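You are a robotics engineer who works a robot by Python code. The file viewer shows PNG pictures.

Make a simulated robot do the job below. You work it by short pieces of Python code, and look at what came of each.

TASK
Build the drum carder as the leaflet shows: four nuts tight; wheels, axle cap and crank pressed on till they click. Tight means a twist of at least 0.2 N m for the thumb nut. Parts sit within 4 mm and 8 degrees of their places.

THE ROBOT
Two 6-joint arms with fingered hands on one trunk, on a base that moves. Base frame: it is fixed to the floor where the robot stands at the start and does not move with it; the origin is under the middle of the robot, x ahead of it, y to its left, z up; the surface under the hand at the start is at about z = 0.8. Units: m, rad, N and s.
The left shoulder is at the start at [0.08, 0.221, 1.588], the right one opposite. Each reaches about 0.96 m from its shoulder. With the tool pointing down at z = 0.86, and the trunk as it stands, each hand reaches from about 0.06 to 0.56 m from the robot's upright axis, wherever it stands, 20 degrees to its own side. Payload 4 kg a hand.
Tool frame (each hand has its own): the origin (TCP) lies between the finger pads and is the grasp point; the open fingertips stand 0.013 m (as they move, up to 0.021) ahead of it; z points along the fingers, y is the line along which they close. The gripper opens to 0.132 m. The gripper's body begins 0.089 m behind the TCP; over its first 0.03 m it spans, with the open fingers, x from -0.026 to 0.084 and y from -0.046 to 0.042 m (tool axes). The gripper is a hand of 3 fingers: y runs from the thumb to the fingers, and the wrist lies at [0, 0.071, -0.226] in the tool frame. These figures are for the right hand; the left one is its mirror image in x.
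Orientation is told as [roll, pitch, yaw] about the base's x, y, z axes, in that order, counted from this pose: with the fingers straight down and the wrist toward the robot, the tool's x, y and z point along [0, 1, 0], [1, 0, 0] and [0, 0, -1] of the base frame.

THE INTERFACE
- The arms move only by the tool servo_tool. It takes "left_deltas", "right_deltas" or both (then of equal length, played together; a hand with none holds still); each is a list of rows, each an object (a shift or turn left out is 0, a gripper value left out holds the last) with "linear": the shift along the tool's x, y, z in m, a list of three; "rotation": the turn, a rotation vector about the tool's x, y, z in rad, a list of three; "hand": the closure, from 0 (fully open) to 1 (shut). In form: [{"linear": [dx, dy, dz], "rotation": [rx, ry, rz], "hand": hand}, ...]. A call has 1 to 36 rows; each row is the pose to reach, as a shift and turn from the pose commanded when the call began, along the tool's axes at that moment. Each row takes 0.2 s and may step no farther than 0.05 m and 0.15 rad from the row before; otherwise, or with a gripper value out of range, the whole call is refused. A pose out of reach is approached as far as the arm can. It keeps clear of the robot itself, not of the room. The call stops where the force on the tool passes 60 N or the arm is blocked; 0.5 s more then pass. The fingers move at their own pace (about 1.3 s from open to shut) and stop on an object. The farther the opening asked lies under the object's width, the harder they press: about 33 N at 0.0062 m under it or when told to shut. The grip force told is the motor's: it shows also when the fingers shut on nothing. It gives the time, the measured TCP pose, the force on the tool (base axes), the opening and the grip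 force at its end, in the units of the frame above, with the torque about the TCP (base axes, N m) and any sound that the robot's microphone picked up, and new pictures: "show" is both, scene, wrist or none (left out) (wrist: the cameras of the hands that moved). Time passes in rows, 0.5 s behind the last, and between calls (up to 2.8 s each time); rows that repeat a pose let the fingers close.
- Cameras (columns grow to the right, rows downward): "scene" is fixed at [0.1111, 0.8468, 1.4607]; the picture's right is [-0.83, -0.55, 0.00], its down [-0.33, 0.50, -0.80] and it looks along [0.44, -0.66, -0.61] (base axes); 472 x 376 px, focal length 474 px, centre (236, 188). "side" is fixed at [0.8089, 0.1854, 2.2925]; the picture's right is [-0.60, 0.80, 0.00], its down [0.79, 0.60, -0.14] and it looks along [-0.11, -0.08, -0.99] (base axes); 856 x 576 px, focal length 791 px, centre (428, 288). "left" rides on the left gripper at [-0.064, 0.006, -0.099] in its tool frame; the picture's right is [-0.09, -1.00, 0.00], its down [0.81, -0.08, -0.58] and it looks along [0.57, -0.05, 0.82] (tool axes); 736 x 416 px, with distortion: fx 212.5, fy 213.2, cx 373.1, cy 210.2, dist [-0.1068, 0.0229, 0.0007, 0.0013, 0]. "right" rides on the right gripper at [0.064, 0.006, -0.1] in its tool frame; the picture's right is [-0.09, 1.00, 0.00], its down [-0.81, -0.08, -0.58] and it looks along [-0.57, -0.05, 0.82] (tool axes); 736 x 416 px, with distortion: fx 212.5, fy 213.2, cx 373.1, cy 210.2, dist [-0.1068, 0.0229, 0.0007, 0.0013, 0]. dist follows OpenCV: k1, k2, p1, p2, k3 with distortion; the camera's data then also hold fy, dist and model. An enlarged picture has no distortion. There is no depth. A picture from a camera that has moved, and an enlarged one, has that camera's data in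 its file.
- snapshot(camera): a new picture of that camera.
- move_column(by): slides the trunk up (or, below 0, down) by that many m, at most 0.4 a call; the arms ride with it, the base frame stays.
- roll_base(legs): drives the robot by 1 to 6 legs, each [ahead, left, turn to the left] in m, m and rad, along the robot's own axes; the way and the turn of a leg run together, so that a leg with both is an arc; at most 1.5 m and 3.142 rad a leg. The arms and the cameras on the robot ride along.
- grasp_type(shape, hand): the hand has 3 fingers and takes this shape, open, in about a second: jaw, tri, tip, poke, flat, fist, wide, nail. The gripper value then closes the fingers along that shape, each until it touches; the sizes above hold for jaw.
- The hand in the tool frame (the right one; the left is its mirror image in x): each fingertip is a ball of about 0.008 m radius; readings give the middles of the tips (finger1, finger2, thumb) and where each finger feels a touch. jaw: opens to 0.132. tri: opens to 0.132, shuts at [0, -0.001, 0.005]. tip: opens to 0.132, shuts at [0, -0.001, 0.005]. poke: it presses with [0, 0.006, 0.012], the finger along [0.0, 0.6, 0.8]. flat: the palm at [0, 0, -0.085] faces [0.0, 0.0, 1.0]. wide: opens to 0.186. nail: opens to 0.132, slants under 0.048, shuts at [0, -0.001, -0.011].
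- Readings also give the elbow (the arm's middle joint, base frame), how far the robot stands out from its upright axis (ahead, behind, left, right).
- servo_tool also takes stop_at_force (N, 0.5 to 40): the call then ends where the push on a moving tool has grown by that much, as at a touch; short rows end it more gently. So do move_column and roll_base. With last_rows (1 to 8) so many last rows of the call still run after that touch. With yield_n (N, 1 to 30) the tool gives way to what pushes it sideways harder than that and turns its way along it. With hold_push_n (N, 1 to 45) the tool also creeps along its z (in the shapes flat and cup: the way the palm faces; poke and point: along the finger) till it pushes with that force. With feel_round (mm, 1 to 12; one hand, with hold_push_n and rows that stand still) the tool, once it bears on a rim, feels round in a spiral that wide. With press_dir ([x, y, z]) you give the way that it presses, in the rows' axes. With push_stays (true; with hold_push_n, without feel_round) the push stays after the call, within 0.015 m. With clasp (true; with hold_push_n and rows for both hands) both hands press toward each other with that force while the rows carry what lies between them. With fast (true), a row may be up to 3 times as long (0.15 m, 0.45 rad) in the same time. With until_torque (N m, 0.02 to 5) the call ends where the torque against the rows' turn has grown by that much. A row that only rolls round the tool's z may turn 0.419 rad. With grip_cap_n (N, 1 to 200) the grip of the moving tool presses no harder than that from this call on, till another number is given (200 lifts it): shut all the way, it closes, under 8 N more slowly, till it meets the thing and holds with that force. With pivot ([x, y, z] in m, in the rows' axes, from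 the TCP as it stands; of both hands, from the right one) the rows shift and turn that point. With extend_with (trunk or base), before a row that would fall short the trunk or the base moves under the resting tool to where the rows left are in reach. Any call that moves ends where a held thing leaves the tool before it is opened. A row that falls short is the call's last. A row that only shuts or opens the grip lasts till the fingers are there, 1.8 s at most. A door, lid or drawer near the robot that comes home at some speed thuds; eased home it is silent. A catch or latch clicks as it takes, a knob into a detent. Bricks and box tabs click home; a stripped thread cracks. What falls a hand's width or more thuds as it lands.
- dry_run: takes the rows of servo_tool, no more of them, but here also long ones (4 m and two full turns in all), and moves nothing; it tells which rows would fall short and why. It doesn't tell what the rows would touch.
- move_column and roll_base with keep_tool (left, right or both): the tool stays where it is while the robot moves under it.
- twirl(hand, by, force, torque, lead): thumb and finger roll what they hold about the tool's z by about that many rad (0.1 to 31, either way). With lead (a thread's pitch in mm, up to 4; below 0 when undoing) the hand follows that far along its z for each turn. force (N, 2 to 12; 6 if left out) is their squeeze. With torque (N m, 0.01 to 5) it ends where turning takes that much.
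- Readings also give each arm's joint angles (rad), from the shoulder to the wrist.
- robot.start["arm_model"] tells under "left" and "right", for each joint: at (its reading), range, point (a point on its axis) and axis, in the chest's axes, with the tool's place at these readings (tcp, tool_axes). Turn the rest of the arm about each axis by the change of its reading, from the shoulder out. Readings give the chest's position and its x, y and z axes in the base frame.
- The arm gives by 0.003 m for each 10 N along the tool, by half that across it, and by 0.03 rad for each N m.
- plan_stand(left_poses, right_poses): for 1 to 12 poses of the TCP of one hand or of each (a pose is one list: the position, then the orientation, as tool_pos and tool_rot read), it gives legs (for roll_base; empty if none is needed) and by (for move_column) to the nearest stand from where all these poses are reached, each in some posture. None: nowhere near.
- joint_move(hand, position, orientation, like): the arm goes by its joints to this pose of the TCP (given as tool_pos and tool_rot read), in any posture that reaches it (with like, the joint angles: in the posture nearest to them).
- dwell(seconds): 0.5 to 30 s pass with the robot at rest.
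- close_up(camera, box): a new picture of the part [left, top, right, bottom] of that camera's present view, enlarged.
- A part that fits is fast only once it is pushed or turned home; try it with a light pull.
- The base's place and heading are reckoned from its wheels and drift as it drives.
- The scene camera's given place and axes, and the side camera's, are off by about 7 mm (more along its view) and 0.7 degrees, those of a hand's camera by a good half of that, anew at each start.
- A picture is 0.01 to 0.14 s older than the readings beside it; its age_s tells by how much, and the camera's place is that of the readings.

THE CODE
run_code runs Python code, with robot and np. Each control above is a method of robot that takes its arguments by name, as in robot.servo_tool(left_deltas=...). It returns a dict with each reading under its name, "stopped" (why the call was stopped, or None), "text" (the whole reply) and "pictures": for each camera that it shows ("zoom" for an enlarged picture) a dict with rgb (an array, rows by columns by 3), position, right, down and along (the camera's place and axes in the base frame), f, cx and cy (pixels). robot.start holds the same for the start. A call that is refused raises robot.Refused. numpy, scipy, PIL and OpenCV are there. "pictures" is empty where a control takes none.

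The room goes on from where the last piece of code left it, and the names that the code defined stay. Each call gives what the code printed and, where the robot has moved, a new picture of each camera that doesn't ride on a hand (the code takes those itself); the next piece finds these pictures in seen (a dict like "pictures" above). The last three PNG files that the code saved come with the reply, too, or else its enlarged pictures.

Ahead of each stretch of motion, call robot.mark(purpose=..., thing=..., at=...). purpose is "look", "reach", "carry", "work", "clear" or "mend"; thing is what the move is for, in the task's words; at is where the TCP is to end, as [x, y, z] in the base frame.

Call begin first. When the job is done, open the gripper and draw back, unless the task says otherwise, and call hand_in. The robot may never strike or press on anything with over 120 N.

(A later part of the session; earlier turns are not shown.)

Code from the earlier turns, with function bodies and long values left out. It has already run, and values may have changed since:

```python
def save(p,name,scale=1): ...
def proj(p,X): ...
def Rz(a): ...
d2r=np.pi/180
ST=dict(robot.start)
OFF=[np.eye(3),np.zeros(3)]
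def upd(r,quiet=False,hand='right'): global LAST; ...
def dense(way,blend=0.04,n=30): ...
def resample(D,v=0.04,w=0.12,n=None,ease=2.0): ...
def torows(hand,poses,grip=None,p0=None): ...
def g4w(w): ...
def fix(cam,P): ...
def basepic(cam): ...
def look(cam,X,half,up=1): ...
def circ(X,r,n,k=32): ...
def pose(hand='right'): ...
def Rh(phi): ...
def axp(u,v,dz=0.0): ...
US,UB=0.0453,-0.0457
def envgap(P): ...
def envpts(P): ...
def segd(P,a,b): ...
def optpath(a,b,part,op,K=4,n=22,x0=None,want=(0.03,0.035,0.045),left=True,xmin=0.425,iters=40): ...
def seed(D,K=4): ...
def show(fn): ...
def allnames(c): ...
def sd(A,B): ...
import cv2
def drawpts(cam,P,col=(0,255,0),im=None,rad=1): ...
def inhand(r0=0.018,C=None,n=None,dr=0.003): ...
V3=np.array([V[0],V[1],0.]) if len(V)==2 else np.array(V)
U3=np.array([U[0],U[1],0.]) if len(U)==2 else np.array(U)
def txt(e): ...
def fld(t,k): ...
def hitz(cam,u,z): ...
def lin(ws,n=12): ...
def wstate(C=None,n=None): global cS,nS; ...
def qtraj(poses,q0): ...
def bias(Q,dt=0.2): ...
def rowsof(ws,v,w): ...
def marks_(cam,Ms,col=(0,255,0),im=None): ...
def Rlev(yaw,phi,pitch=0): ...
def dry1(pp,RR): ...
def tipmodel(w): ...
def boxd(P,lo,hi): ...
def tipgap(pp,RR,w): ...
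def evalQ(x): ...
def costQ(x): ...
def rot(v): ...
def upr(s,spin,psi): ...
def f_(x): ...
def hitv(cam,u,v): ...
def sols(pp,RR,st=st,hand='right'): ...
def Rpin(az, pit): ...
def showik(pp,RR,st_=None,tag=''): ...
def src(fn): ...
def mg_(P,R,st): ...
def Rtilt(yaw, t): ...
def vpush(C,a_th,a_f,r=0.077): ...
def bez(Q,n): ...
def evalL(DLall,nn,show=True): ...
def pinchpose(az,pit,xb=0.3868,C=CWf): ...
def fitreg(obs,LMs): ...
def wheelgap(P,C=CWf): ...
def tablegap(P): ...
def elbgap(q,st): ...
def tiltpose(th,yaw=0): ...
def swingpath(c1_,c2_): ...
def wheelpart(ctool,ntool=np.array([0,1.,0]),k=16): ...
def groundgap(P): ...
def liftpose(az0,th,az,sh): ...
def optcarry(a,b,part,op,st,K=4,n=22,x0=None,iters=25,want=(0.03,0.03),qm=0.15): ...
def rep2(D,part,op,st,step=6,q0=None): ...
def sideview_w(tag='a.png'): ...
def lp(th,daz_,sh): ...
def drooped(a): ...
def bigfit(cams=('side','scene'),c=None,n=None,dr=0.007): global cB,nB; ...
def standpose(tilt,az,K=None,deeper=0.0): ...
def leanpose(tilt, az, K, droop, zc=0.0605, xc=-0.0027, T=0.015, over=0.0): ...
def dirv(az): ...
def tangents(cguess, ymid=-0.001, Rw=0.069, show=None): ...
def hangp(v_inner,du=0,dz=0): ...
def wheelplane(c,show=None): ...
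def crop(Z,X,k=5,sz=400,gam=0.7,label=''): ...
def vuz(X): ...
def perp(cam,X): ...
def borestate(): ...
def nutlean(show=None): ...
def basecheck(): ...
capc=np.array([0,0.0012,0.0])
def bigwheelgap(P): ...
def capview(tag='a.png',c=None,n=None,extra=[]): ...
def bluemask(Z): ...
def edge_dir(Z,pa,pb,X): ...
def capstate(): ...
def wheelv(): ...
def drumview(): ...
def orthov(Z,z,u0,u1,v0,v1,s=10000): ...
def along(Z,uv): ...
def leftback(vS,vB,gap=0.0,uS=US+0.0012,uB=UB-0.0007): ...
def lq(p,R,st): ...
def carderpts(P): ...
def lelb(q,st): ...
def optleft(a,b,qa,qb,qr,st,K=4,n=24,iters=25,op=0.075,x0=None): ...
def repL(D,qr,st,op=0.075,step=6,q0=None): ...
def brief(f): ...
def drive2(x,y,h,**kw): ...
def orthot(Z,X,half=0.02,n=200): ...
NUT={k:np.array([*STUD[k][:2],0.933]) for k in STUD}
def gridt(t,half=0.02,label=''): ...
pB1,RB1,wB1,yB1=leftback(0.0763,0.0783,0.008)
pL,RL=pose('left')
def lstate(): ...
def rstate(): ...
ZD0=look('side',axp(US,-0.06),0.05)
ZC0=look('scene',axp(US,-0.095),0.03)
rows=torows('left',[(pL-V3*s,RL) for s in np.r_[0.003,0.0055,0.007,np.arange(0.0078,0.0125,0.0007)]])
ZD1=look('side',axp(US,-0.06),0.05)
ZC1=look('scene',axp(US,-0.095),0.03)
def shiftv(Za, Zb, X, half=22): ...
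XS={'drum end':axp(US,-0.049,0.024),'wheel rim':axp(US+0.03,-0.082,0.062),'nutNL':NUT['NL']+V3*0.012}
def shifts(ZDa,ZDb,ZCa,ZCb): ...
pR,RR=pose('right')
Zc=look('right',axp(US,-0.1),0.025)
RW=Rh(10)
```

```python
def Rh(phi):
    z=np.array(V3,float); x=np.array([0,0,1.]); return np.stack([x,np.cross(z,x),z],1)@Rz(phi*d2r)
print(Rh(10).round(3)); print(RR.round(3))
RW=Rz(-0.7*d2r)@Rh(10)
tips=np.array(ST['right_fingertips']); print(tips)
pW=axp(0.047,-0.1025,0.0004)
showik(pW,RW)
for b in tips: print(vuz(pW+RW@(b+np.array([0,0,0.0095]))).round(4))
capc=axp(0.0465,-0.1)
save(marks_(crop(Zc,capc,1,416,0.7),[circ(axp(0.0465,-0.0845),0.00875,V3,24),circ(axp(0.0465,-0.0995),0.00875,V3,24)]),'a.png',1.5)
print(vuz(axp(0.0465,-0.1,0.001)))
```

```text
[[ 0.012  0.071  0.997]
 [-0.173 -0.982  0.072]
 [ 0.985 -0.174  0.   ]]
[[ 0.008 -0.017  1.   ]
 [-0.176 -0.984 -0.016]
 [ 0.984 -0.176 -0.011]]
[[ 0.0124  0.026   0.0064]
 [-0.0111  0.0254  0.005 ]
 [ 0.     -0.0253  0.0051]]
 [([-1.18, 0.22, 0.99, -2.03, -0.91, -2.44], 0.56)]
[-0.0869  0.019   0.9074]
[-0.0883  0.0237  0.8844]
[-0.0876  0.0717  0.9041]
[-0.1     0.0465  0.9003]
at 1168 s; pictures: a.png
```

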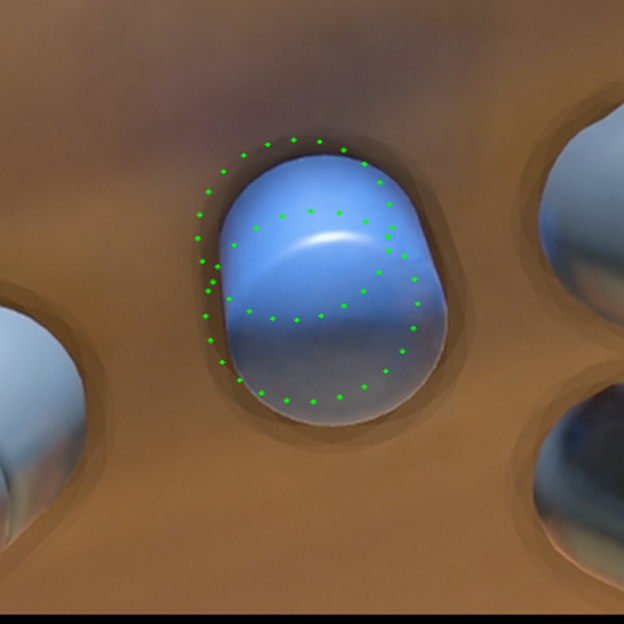

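```python
pW=axp(0.0455,-0.1025,0.0002)
robot.mark(purpose='mend',thing='big wheel',at=[float(x) for x in pW+V3*0.004])
D=resample(dense([(pR,RR),(pW,RW)],0.01),0.006,0.03,None,1.0)
D+= [(pW+V3*s,RW) for s in np.arange(0.001,0.0075,0.0008)]
rows=torows('right',D); print(len(rows))
upd(robot.servo_tool(right_deltas=rows,stop_at_force=2.5)); rstate(); lstate()
ZD2=look('side',axp(US,-0.06),0.05); ZC2=look('scene',axp(US,-0.095),0.03); shifts(ZD0,ZD2,ZC0,ZC2)
save(np.hstack([ZD2['rgb'],cv2.resize(ZC2['rgb'],(723,576))]),'a.png',1)
```

```text
13
t 1170.6 stopped stopped in row 10 (right hand): the force on the tool changed by as much as was asked; the commanded pose now lies on the row's line, as far along as the tool got | pos [0.4688 0.3947 0.8999] rpy [ 89.71   9.91 -86.78] F [0.1, 0.3, -0.1] T [0.0, 0.0, -0.03] w 0.0352 gf 0.1 q [-1.18, 0.229, 0.0, 0.99, -2.025, -0.904, -2.449]
   > left_touch: [-, -, [-0.0075, -0.0475, 0.0011]]
   > right joints allow a turn about the tool's z of: [0.698, -0.349]
   > heard: snap
   > stopped in row 10 (right hand): the force on the tool changed by as much as was asked; the commanded pose now lies on the row's line, as far along as the tool got
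  R tcp [-0.1001  0.0465  0.8999] F(v,u,z) [ 0.1  0.3 -0.1] T [ 0.    0.   -0.03] w 0.0352 
  L thumb [0.083  0.0457 0.8986] finger [ 0.0855 -0.0472  0.8979] F(v,u,z) [-0.4  0.3 -0.8] T(v,u,z) [-0.01 -0.02 -0.06] [-, -, [-0.0075, -0.0475, 0.0011]]
{'drum end': (np.float64(-2.2), np.float64(0.88)), 'wheel rim': (np.float64(-1.0), np.float64(0.89)), 'nutNL': (np.float64(-0.8), np.float64(0.97)), 'cap': (np.float64(-1.9), np.float64(0.92)), 'wheel(scene)': (np.float64(-0.7), np.float64(0.9))}
at 1171 s; pictures: scene, side, a.png
```

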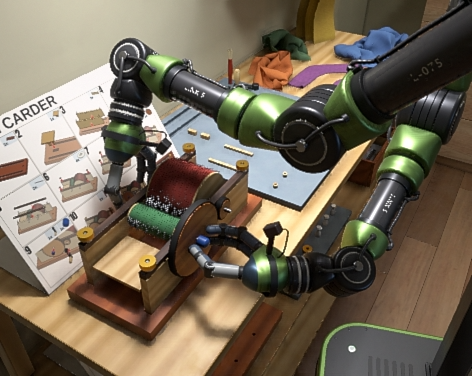

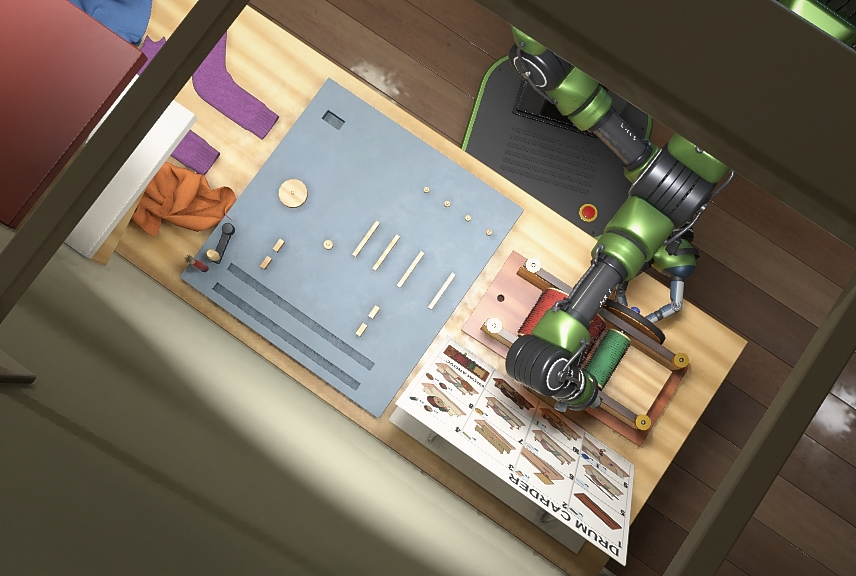

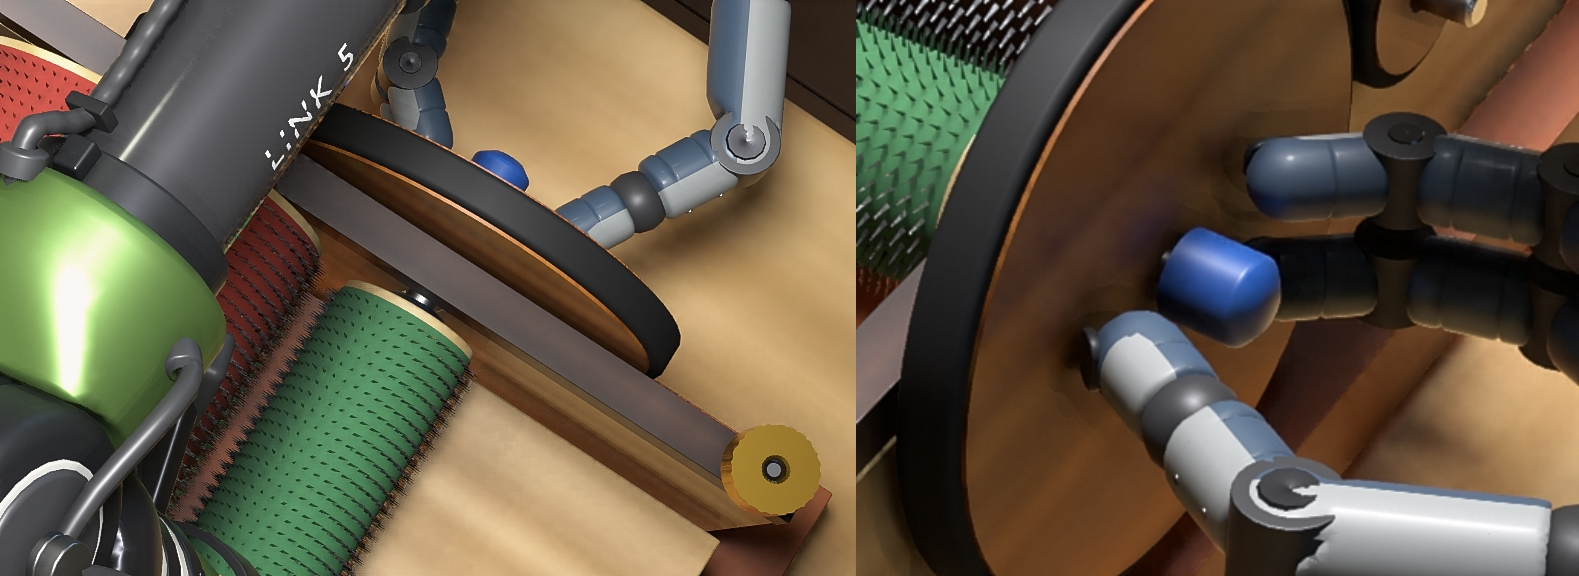

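```python
Zs=look('scene',axp(US,-0.093),0.012); Zr=look('right',axp(US,-0.093),0.018); Zd=look('side',axp(US,-0.093),0.012)
print(Zs['f'],Zr['f'],Zd['f'])
wheelv()
def capm(v0,u0=0.0453,dz=0.0):
    return [circ(axp(u0,v0,dz),0.00875,V3,36),circ(axp(u0,v0-0.015,dz),0.00875,V3,36)]
t=[]
for Z in (Zs,Zr,Zd):
    k=16000*((axp(US,-0.093)-Z['position'])@Z['along'])/Z['f']
    C=crop(Z,axp(US,-0.093),k,560,0.6); t.append(marks_(C,capm(-0.0865)))
save(np.hstack(t),'a.png',1)
```

```text
2841.0 1255.8 4746.5
['scene'] C [0.4834 0.396  0.9015] n [-0.9973 -0.0732  0.0096] pts 60 med res 0.068
  wheel outer face (v,u,z) [-0.0855  0.0468  0.9015] n.u,n.z [-0.0013  0.0096]
at 1171 s; pictures: a.png
```

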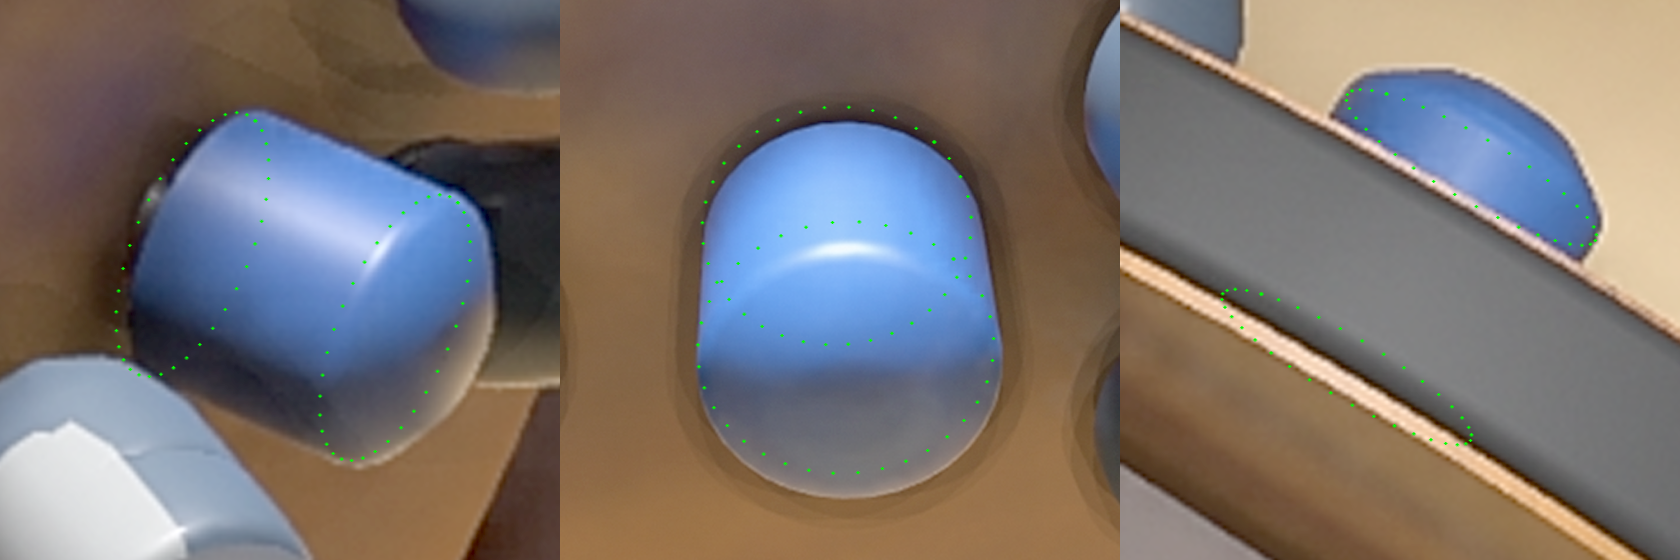

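```python
pR,RR=pose('right')
RC=Rh(10)
# cap axis in tool frame when shut: (0,+0.0037)
cax=axp(0.0450,-0.1185,0.0)
pC=cax-RC@np.array([0,0.0037,0]); print(vuz(pC))
robot.mark(purpose='reach',thing='axle cap',at=[float(x) for x in pC+V3*0.004])
way=dense([(pR,RR),(pR-V3*0.012,RR),(pC-V3*0.002,RC)],0.005)
D=resample(way,0.006,0.03,None,1.5); n=len(D)
g0=g4w(0.033)
gs=[g0+(1-g0)*np.clip((i+1-0.4*n)/(0.6*n),0,1) for i in range(n)]
rows=torows('right',D+[D[-1]]*2,gs+[1,1]); print(len(rows),np.round(gs,2))
upd(robot.servo_tool(right_deltas=rows,grip_cap_n=33)); rstate(); lstate(); print(ST['right_fingertips'])
Zs=look('scene',axp(US,-0.1),0.02); Zr=look('right',axp(US,-0.1),0.025)
save(np.hstack([cv2.resize(Zs['rgb'],(522,416)),Zr['rgb']]),'a.png',1.3)
```

```text
[-0.1185      0.04864379  0.8999425 ]
8 [0.75 0.75 0.79 0.86 0.93 1.  ]
t 1173.0 stopped None | pos [0.4487 0.3946 0.9008] rpy [ 90.11  10.2  -85.74] F [0.1, 0.3, 0.0] T [0.0, -0.01, 0.03] w 0.0 gf 32.8 q [-1.223, 0.218, 0.0, 1.0, -2.014, -0.929, -2.461]
   > left_touch: [-, -, [-0.0079, -0.0483, 0.0008]]
   > right joints allow a turn about the tool's z of: [0.698, -0.349]
  R tcp [-0.1202  0.0478  0.9008] F(v,u,z) [0.1 0.3 0. ] T [-0.   -0.01  0.03] w 0.0 
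  L thumb [0.0826 0.0456 0.8983] finger [ 0.0855 -0.0472  0.898 ] F(v,u,z) [1.1 0.9 0.1] T(v,u,z) [-0.01  0.04 -0.01] [-, -, [-0.0079, -0.0483, 0.0008]]
[[0.0121, 0.0015, 0.0037], [-0.0116, 0.0019, 0.0023], [0.0003, -0.0015, 0.0008]]
at 1173 s; pictures: scene, side, a.png
```

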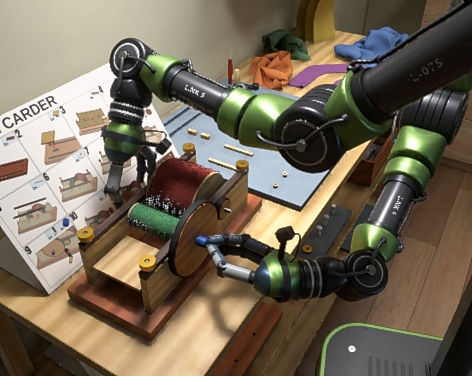

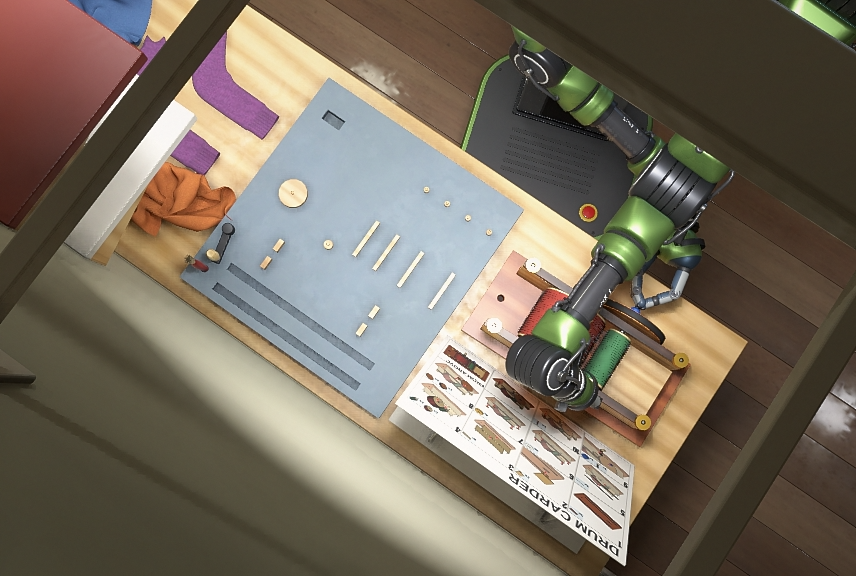

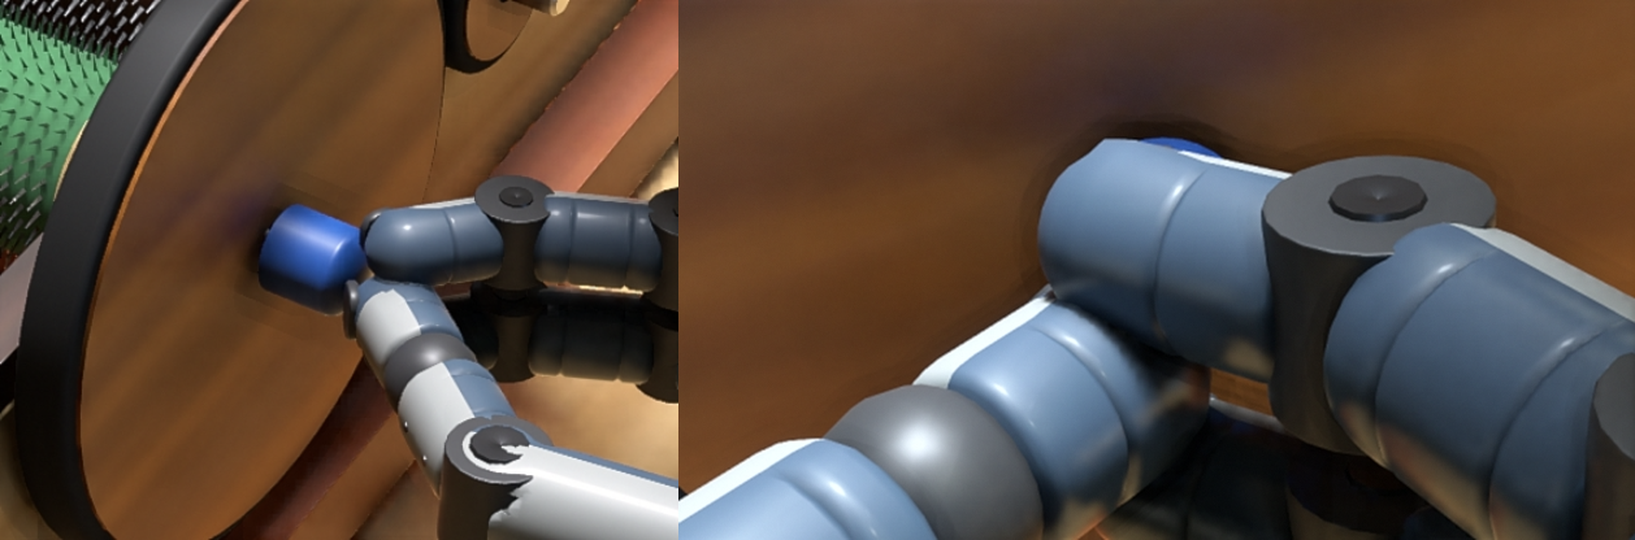

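```python
pR,RR=pose('right')
pC=axp(0.0450,-0.1190,0.0)-RC@np.array([0,0.0036,0])
rows=torows('right',[(pR+(pC-pR)*s,RC) for s in (0.4,0.8,1,1)],[0.975]*4)
upd(robot.servo_tool(right_deltas=rows)); rstate(); print(ST['right_fingertips'])
Zs=look('scene',axp(US,-0.1),0.02); Zr=look('right',axp(US,-0.1),0.025)
pR,RR=pose('right'); print([vuz(pR+RR@np.array(b)).round(4) for b in ST['right_fingertips']])
save(np.hstack([cv2.resize(Zs['rgb'],(522,416)),Zr['rgb']]),'a.png',1.3)
```

```text
t 1174.0 stopped None | pos [0.4486 0.3947 0.8995] rpy [ 90.04  10.19 -85.74] F [-0.5, 0.7, 0.7] T [0.01, 0.02, 0.0] w 0.0019 gf 0.0 q [-1.223, 0.222, 0.0, 0.995, -2.016, -0.93, -2.457]
   > left_touch: [-, -, [-0.0076, -0.049, 0.0015]]
   > right joints allow a turn about the tool's z of: [0.698, -0.349]
  R tcp [-0.1203  0.048   0.8995] F(v,u,z) [-0.5  0.7  0.7] T [0.01 0.02 0.  ] w 0.0019 
[[0.0121, 0.0092, 0.0051], [-0.0119, 0.0091, 0.0051], [-0.0002, -0.0106, 0.0039]]
[array([-0.1152,  0.0368,  0.9098]), array([-0.1152,  0.0411,  0.8862]), array([-0.1164,  0.0584,  0.9012])]
at 1174 s; pictures: scene, side, a.png
```

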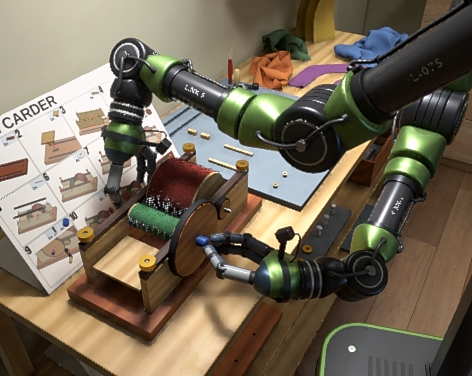

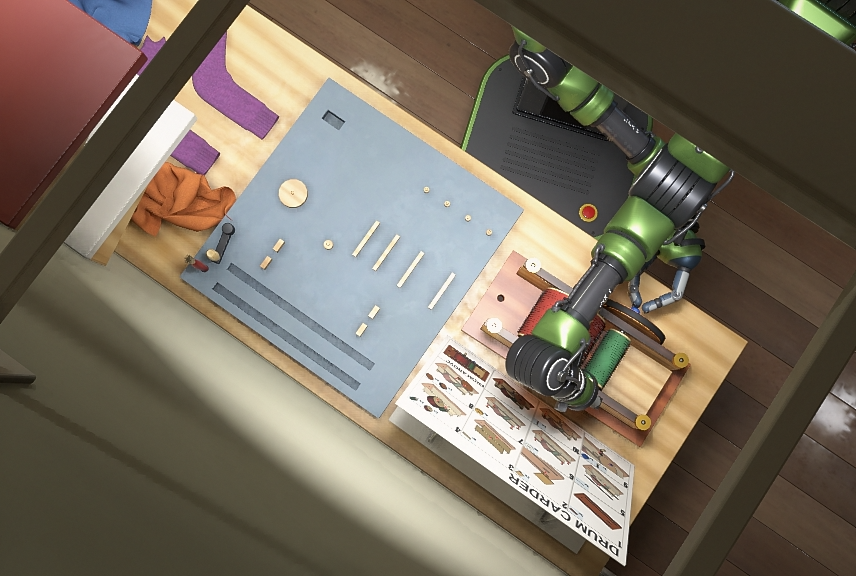

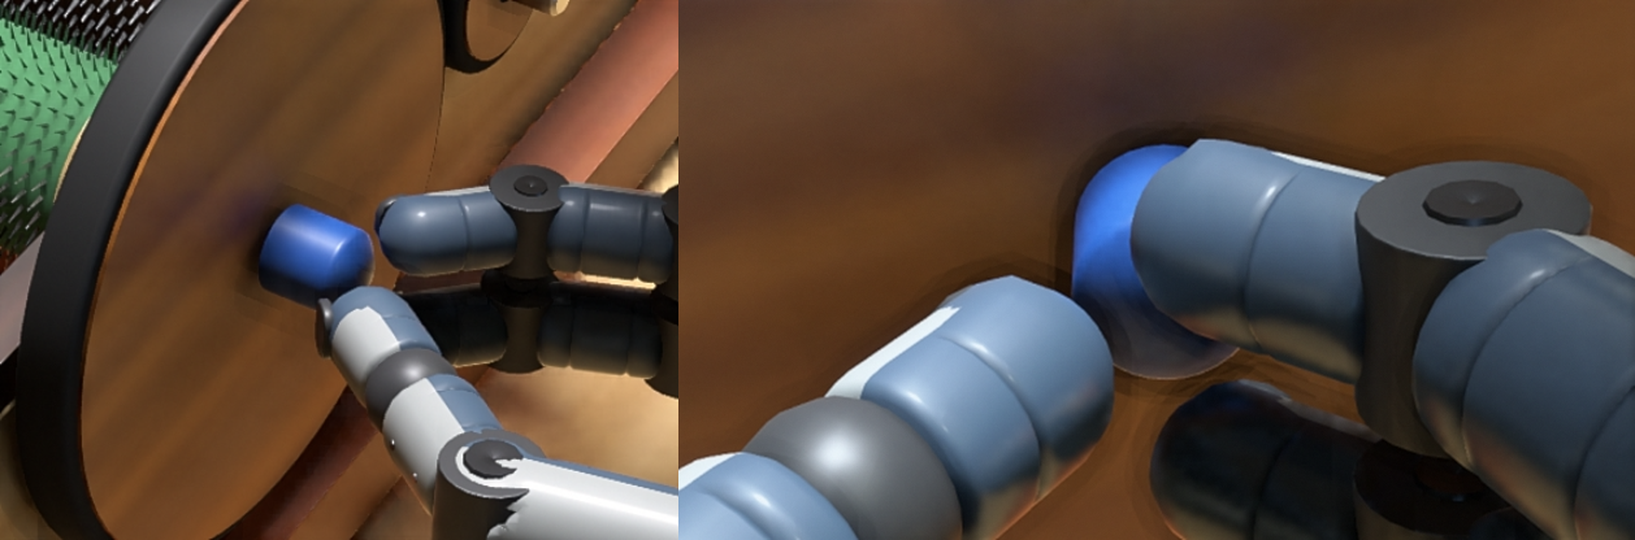

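```python
pR,RR=pose('right')
robot.mark(purpose='work',thing='axle cap',at=[float(x) for x in pR+V3*0.0095])
rows=torows('right',[(pR+V3*s,RC) for s in np.r_[0.002,0.004,np.arange(0.005,0.0105,0.0008)]])
upd(robot.servo_tool(right_deltas=rows,stop_at_force=3.5)); rstate(); lstate(); print(ST['right_fingertips'])
ZD3=look('side',axp(US,-0.06),0.05); ZC3=look('scene',axp(US,-0.095),0.03)
def shifts(ZDa,ZDb,ZCa,ZCb):
    o={k:shiftv(ZDa,ZDb,X) for k,X in XS.items()}
    o['cap']=shiftv(ZCa,ZCb,axp(US,-0.088,0.008),14); o['wheel(scene)']=shiftv(ZCa,ZCb,axp(US+0.066,-0.082,0.02),14)
    print('  ',{k:(float(a),float(b)) for k,(a,b) in o.items()})
shifts(ZD2,ZD3,ZC2,ZC3)
Zs=look('scene',axp(US,-0.095),0.02)
save(np.hstack([ZD3['rgb'],cv2.resize(Zs['rgb'],(723,576))]),'a.png',1)
```

```text
t 1176.3 stopped None | pos [0.4586 0.3969 0.8989] rpy [ 90.31   9.64 -86.06] F [-2.5, -1.4, -1.0] T [0.02, 0.04, -0.04] w 0.0047 gf 0.1 q [-1.204, 0.227, 0.0, 0.986, -2.025, -0.916, -2.456]
   > left_touch: [-, -, [-0.008, -0.0484, 0.0012]]
   > right_touch: [[0.0062, 0.0069, 0.0091], [-0.0054, 0.0071, 0.0085], [0.0001, -0.0051, 0.0078]]
   > right joints allow a turn about the tool's z of: [0.698, -0.349]
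  R tcp [-0.1101  0.0494  0.8989] F(v,u,z) [-2.6 -1.3 -1. ] T [ 0.02  0.04 -0.04] w 0.0047 [[0.0062, 0.0069, 0.0091], [-0.0054, 0.0071, 0.0085], [0.0001, -0.0051, 0.0078]]
  L thumb [0.0828 0.0452 0.8998] finger [ 0.0856 -0.0472  0.898 ] F(v,u,z) [ 2.1  0.1 -0.1] T(v,u,z) [-0.02  0.   -0.06] [-, -, [-0.008, -0.0484, 0.0012]]
[[0.012, 0.0103, 0.0049], [-0.0119, 0.0091, 0.0051], [-0.0002, -0.0106, 0.0043]]
   {'drum end': (0.9, 0.97), 'wheel rim': (0.8, 0.88), 'nutNL': (0.8, 0.97), 'cap': (2.4, 0.88), 'wheel(scene)': (1.7, 0.93)}
at 1176 s; pictures: scene, side, a.png
```

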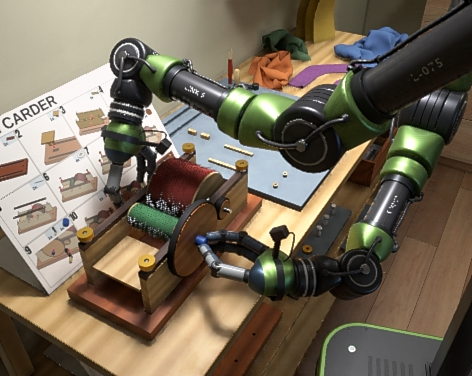

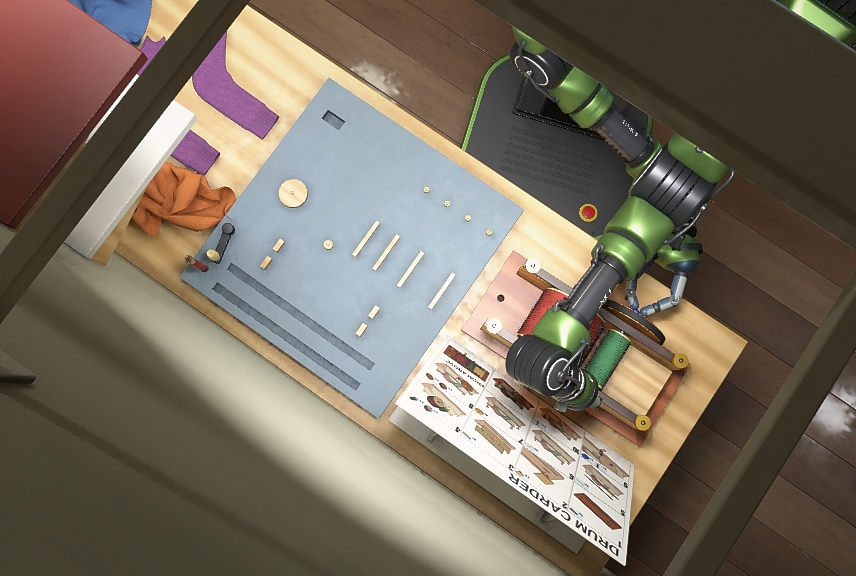

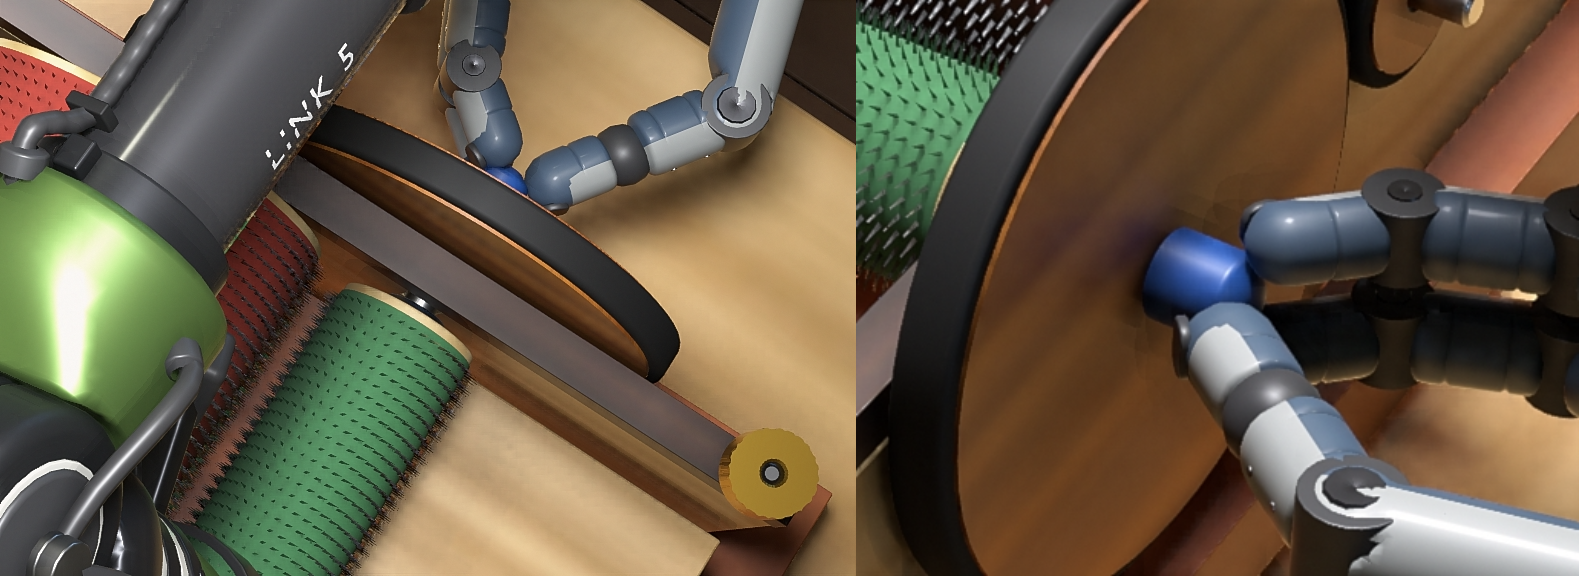

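```python
def squeeze(dr,dl,n,sf,du=0.0,dz=0.0,**kw):
    pR,RR=pose('right'); pL,RL=pose('left')
    rr=[{'linear':[float(x) for x in RR.T@((V3*dr+U3*du+np.array([0,0,dz]))*(i+1)/n)]} for i in range(n)]
    ll=[{'linear':[float(x) for x in RL.T@(-V3*dl*(i+1)/n)]} for i in range(n)]
    upd(robot.servo_tool(right_deltas=rr,left_deltas=ll,stop_at_force=sf,**kw)); rstate(); lstate(); print('  tips',ST['right_fingertips'],ST['left_fingertips'])
def pics(ZDa,ZCa):
    ZD=look('side',axp(US,-0.06),0.05); ZC=look('scene',axp(US,-0.095),0.03); shifts(ZDa,ZD,ZCa,ZC)
    Zs=look('scene',axp(US,-0.095),0.02)
    save(np.hstack([ZD['rgb'],cv2.resize(Zs['rgb'],(723,576))]),'a.png',1); return ZD,ZC
squeeze(0.0035,0.003,6,12,du=-0.0005)
ZD4,ZC4=pics(ZD2,ZC2)
```

```text
t 1178.3 stopped None | pos [0.4606 0.3952 0.8994] rpy [ 90.21   9.71 -86.16] F [-8.5, -1.2, 0.3] T [0.01, 0.0, -0.07] w 0.0053 gf 11.3 q [-1.199, 0.227, 0.0, 0.988, -2.026, -0.913, -2.454]
   > left_touch: [-, -, [-0.0063, -0.0492, 0.0008]]
   > right_touch: [[0.0075, 0.0072, 0.0111], [-0.007, 0.0059, 0.0109], [-0.0009, -0.0043, 0.0062]]
   > left joints allow a turn about the tool's z of: [1.571, -0.349]
   > right joints allow a turn about the tool's z of: [0.698, -0.349]
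  R tcp [-0.1083  0.0476  0.8994] F(v,u,z) [-8.6 -0.7  0.3] T [ 0.01 -0.   -0.07] w 0.0053 [[0.0075, 0.0072, 0.0111], [-0.007, 0.0059, 0.0109], [-0.0009, -0.0043, 0.0062]]
  L thumb [0.0804 0.0446 0.9011] finger [ 0.0824 -0.0478  0.8995] F(v,u,z) [ 9.5 -0.5 -0.7] T(v,u,z) [-0.03  0.   -0.37] [-, -, [-0.0063, -0.0492, 0.0008]]
  tips [[0.0116, 0.0087, 0.0054], [-0.0119, 0.0084, 0.0058], [-0.0001, -0.0096, 0.0031]] [[-0.0112, 0.0455, 0.0048], [0.0125, 0.0444, 0.005], [-0.0002, -0.0463, 0.003]]
   {'drum end': (1.0, 0.95), 'wheel rim': (1.0, 0.89), 'nutNL': (0.8, 0.97), 'cap': (2.9, 0.84), 'wheel(scene)': (2.4, 0.92)}
at 1178 s; pictures: scene, side, a.png
```

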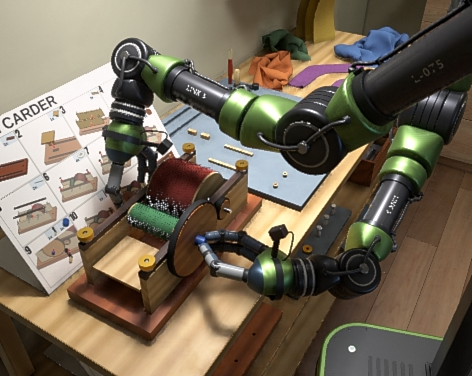

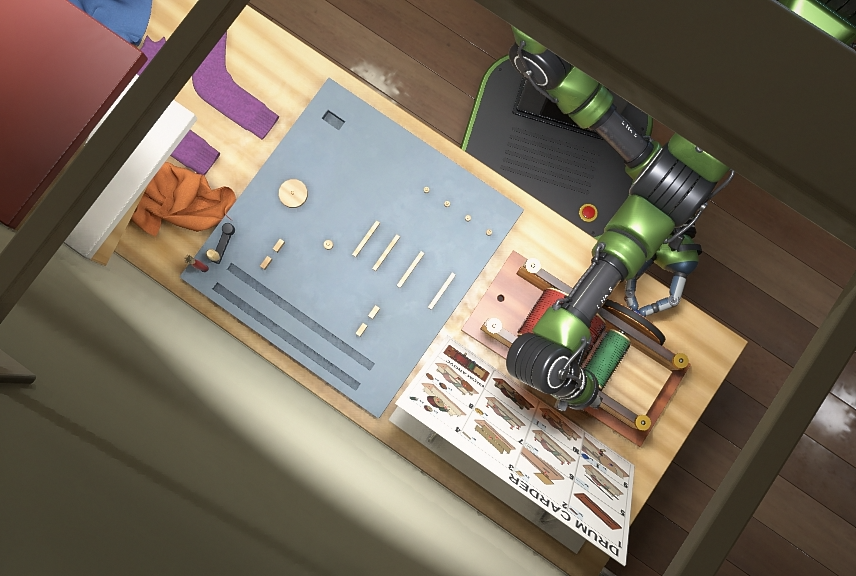

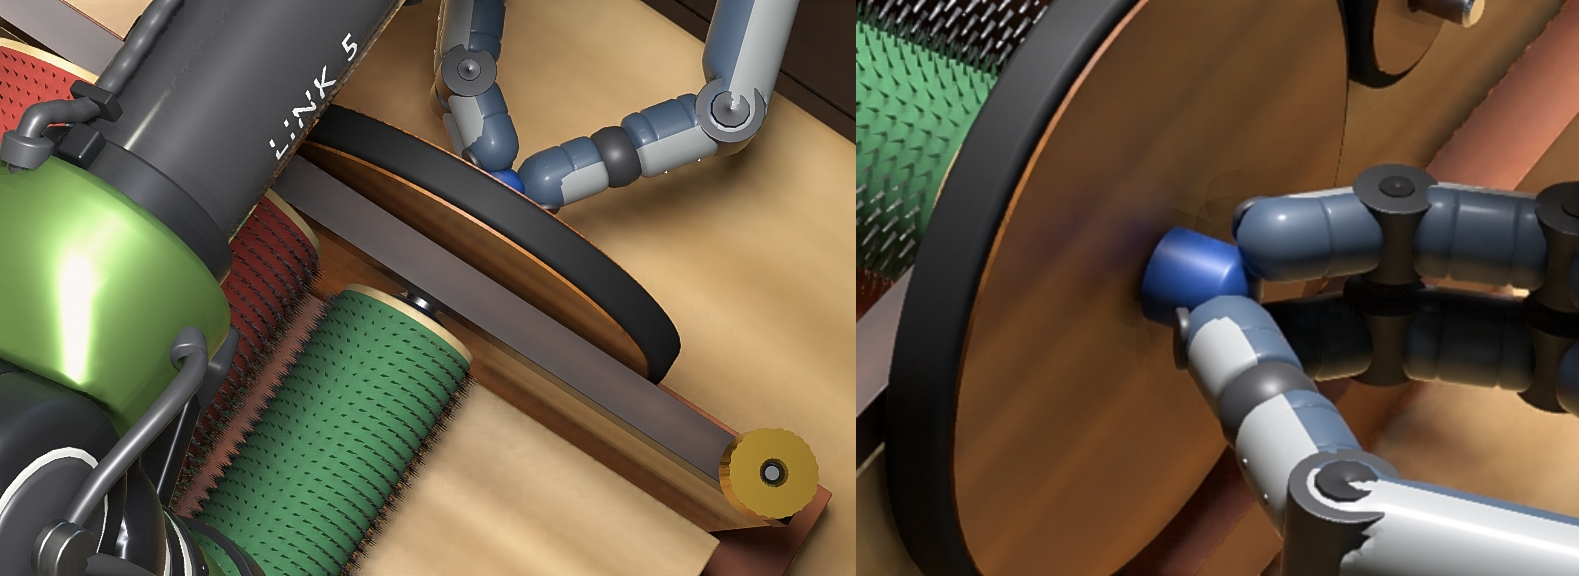

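```python
wheelv()
Zs=look('scene',axp(US,-0.093),0.012); Zr=look('right',axp(US,-0.093),0.018); Zl=look('left',axp(US,-0.07),0.05)
t=[]
for Z in (Zs,Zr):
    k=16000*((axp(US,-0.093)-Z['position'])@Z['along'])/Z['f']
    C=crop(Z,axp(US,-0.093),k,560,0.6); t.append(marks_(C,capm(-0.0848)))
save(np.hstack(t),'a.png',1.3)
save(fix('right',basepic('right'))['rgb'],'b.png',1.6)
```

```text
['scene'] C [0.484  0.3976 0.9018] n [-0.9981 -0.0615  0.0067] pts 65 med res 0.084
  wheel outer face (v,u,z) [-0.0847  0.0483  0.9018] n.u,n.z [0.0104 0.0067]
at 1178 s; pictures: a.png, b.png
```

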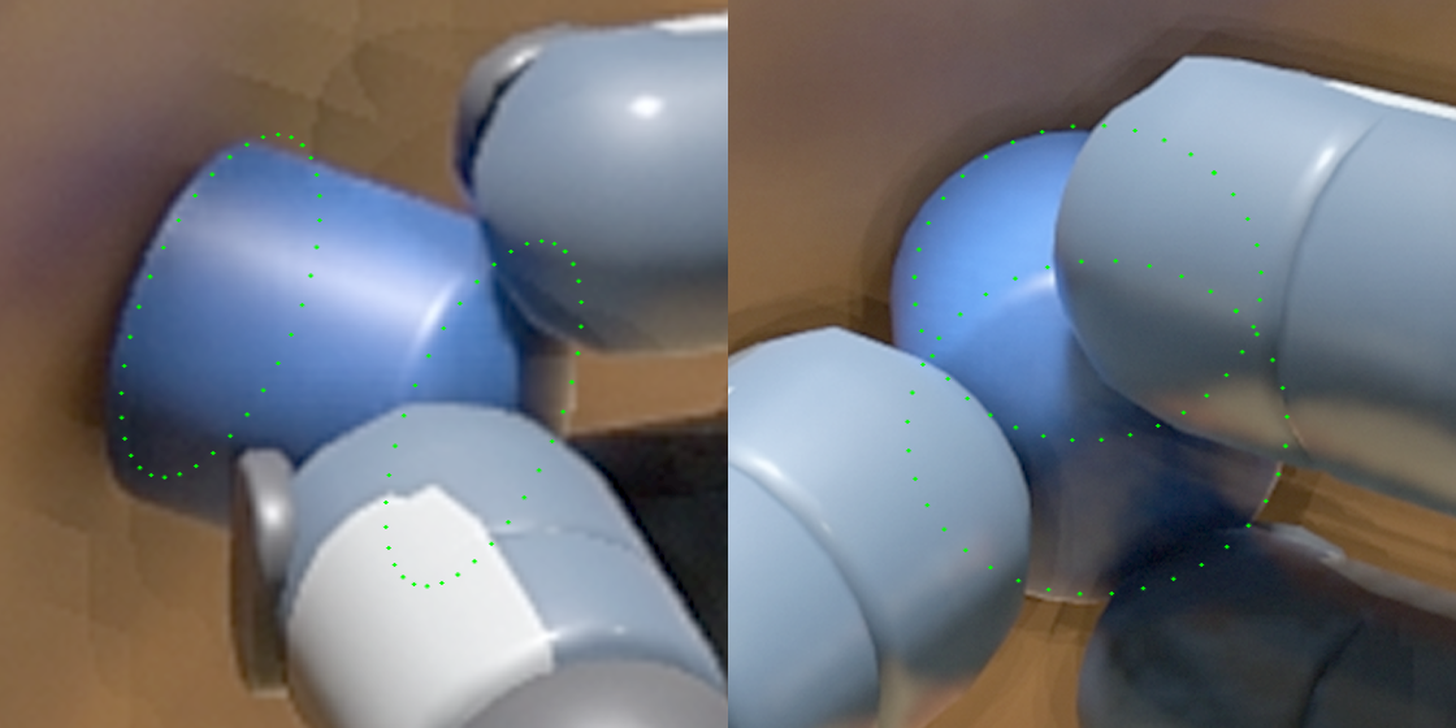

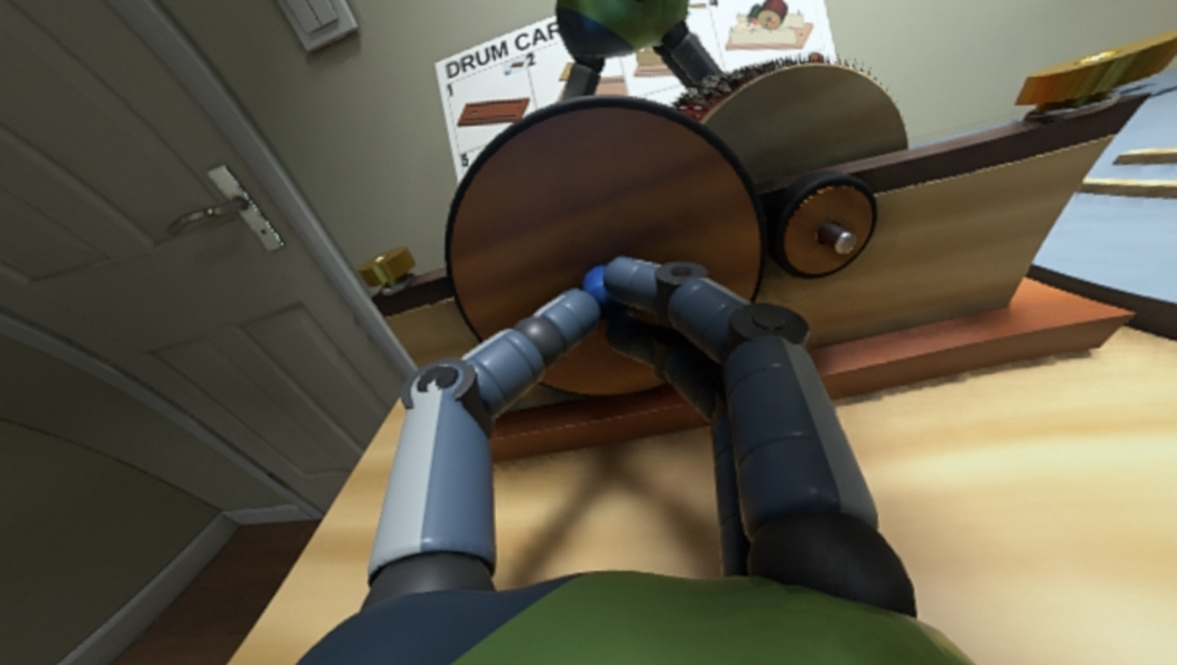

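```python
squeeze(0.0012,0.0012,8,12,du=0.002)
ZD5,ZC5=pics(ZD2,ZC2)
def capzoom(v0=-0.0848,u0=0.0453,name='b.png'):
    Zs=look('scene',axp(US,-0.093),0.012); Zr=look('right',axp(US,-0.093),0.018)
    t=[]
    for Z in (Zs,Zr):
        k=16000*((axp(US,-0.093)-Z['position'])@Z['along'])/Z['f']
        C=crop(Z,axp(US,-0.093),k,560,0.6); t.append(marks_(C,capm(v0,u0)))
    save(np.hstack(t),name,1.3)
capzoom(); wheelv()
```

```text
t 1180.2 stopped None | pos [0.461  0.3956 0.8988] rpy [ 90.33   9.66 -86.28] F [-10.6, -4.2, 1.1] T [0.0, 0.02, -0.15] w 0.0053 gf 10.4 q [-1.199, 0.234, 0.0, 0.976, -2.028, -0.918, -2.45]
   > left_touch: [-, -, [-0.0058, -0.0479, 0.0006]]
   > right_touch: [[0.0068, 0.0075, 0.012], [-0.0071, 0.007, 0.0109], [-0.0004, -0.0041, 0.0064]]
   > left joints allow a turn about the tool's z of: [1.571, -0.349]
   > right joints allow a turn about the tool's z of: [0.698, -0.349]
   > heard: snap
  R tcp [-0.1078  0.048   0.8988] F(v,u,z) [-10.8  -3.6   1.1] T [ 0.    0.02 -0.15] w 0.0053 [[0.0068, 0.0075, 0.012], [-0.0071, 0.007, 0.0109], [-0.0004, -0.0041, 0.0064]]
  L thumb [0.0811 0.0454 0.9017] finger [ 0.0819 -0.0475  0.9002] F(v,u,z) [10.4  0.9 -0.6] T(v,u,z) [ 0.01 -0.05 -0.47] [-, -, [-0.0058, -0.0479, 0.0006]]
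  tips [[0.0118, 0.0106, 0.0048], [-0.0123, 0.009, 0.0053], [-0.0001, -0.0087, 0.0021]] [[-0.0112, 0.0455, 0.0048], [0.0125, 0.0444, 0.005], [0.0007, -0.0466, 0.0033]]
   {'drum end': (0.9, 0.93), 'wheel rim': (0.8, 0.88), 'nutNL': (0.9, 0.98), 'cap': (2.8, 0.83), 'wheel(scene)': (2.4, 0.9)}
['scene'] C [0.4842 0.3976 0.9015] n [-0.9981 -0.0618  0.0045] pts 65 med res 0.092
  wheel outer face (v,u,z) [-0.0846  0.0483  0.9015] n.u,n.z [0.0101 0.0045]
at 1180 s; pictures: scene, side, a.png, b.png
```

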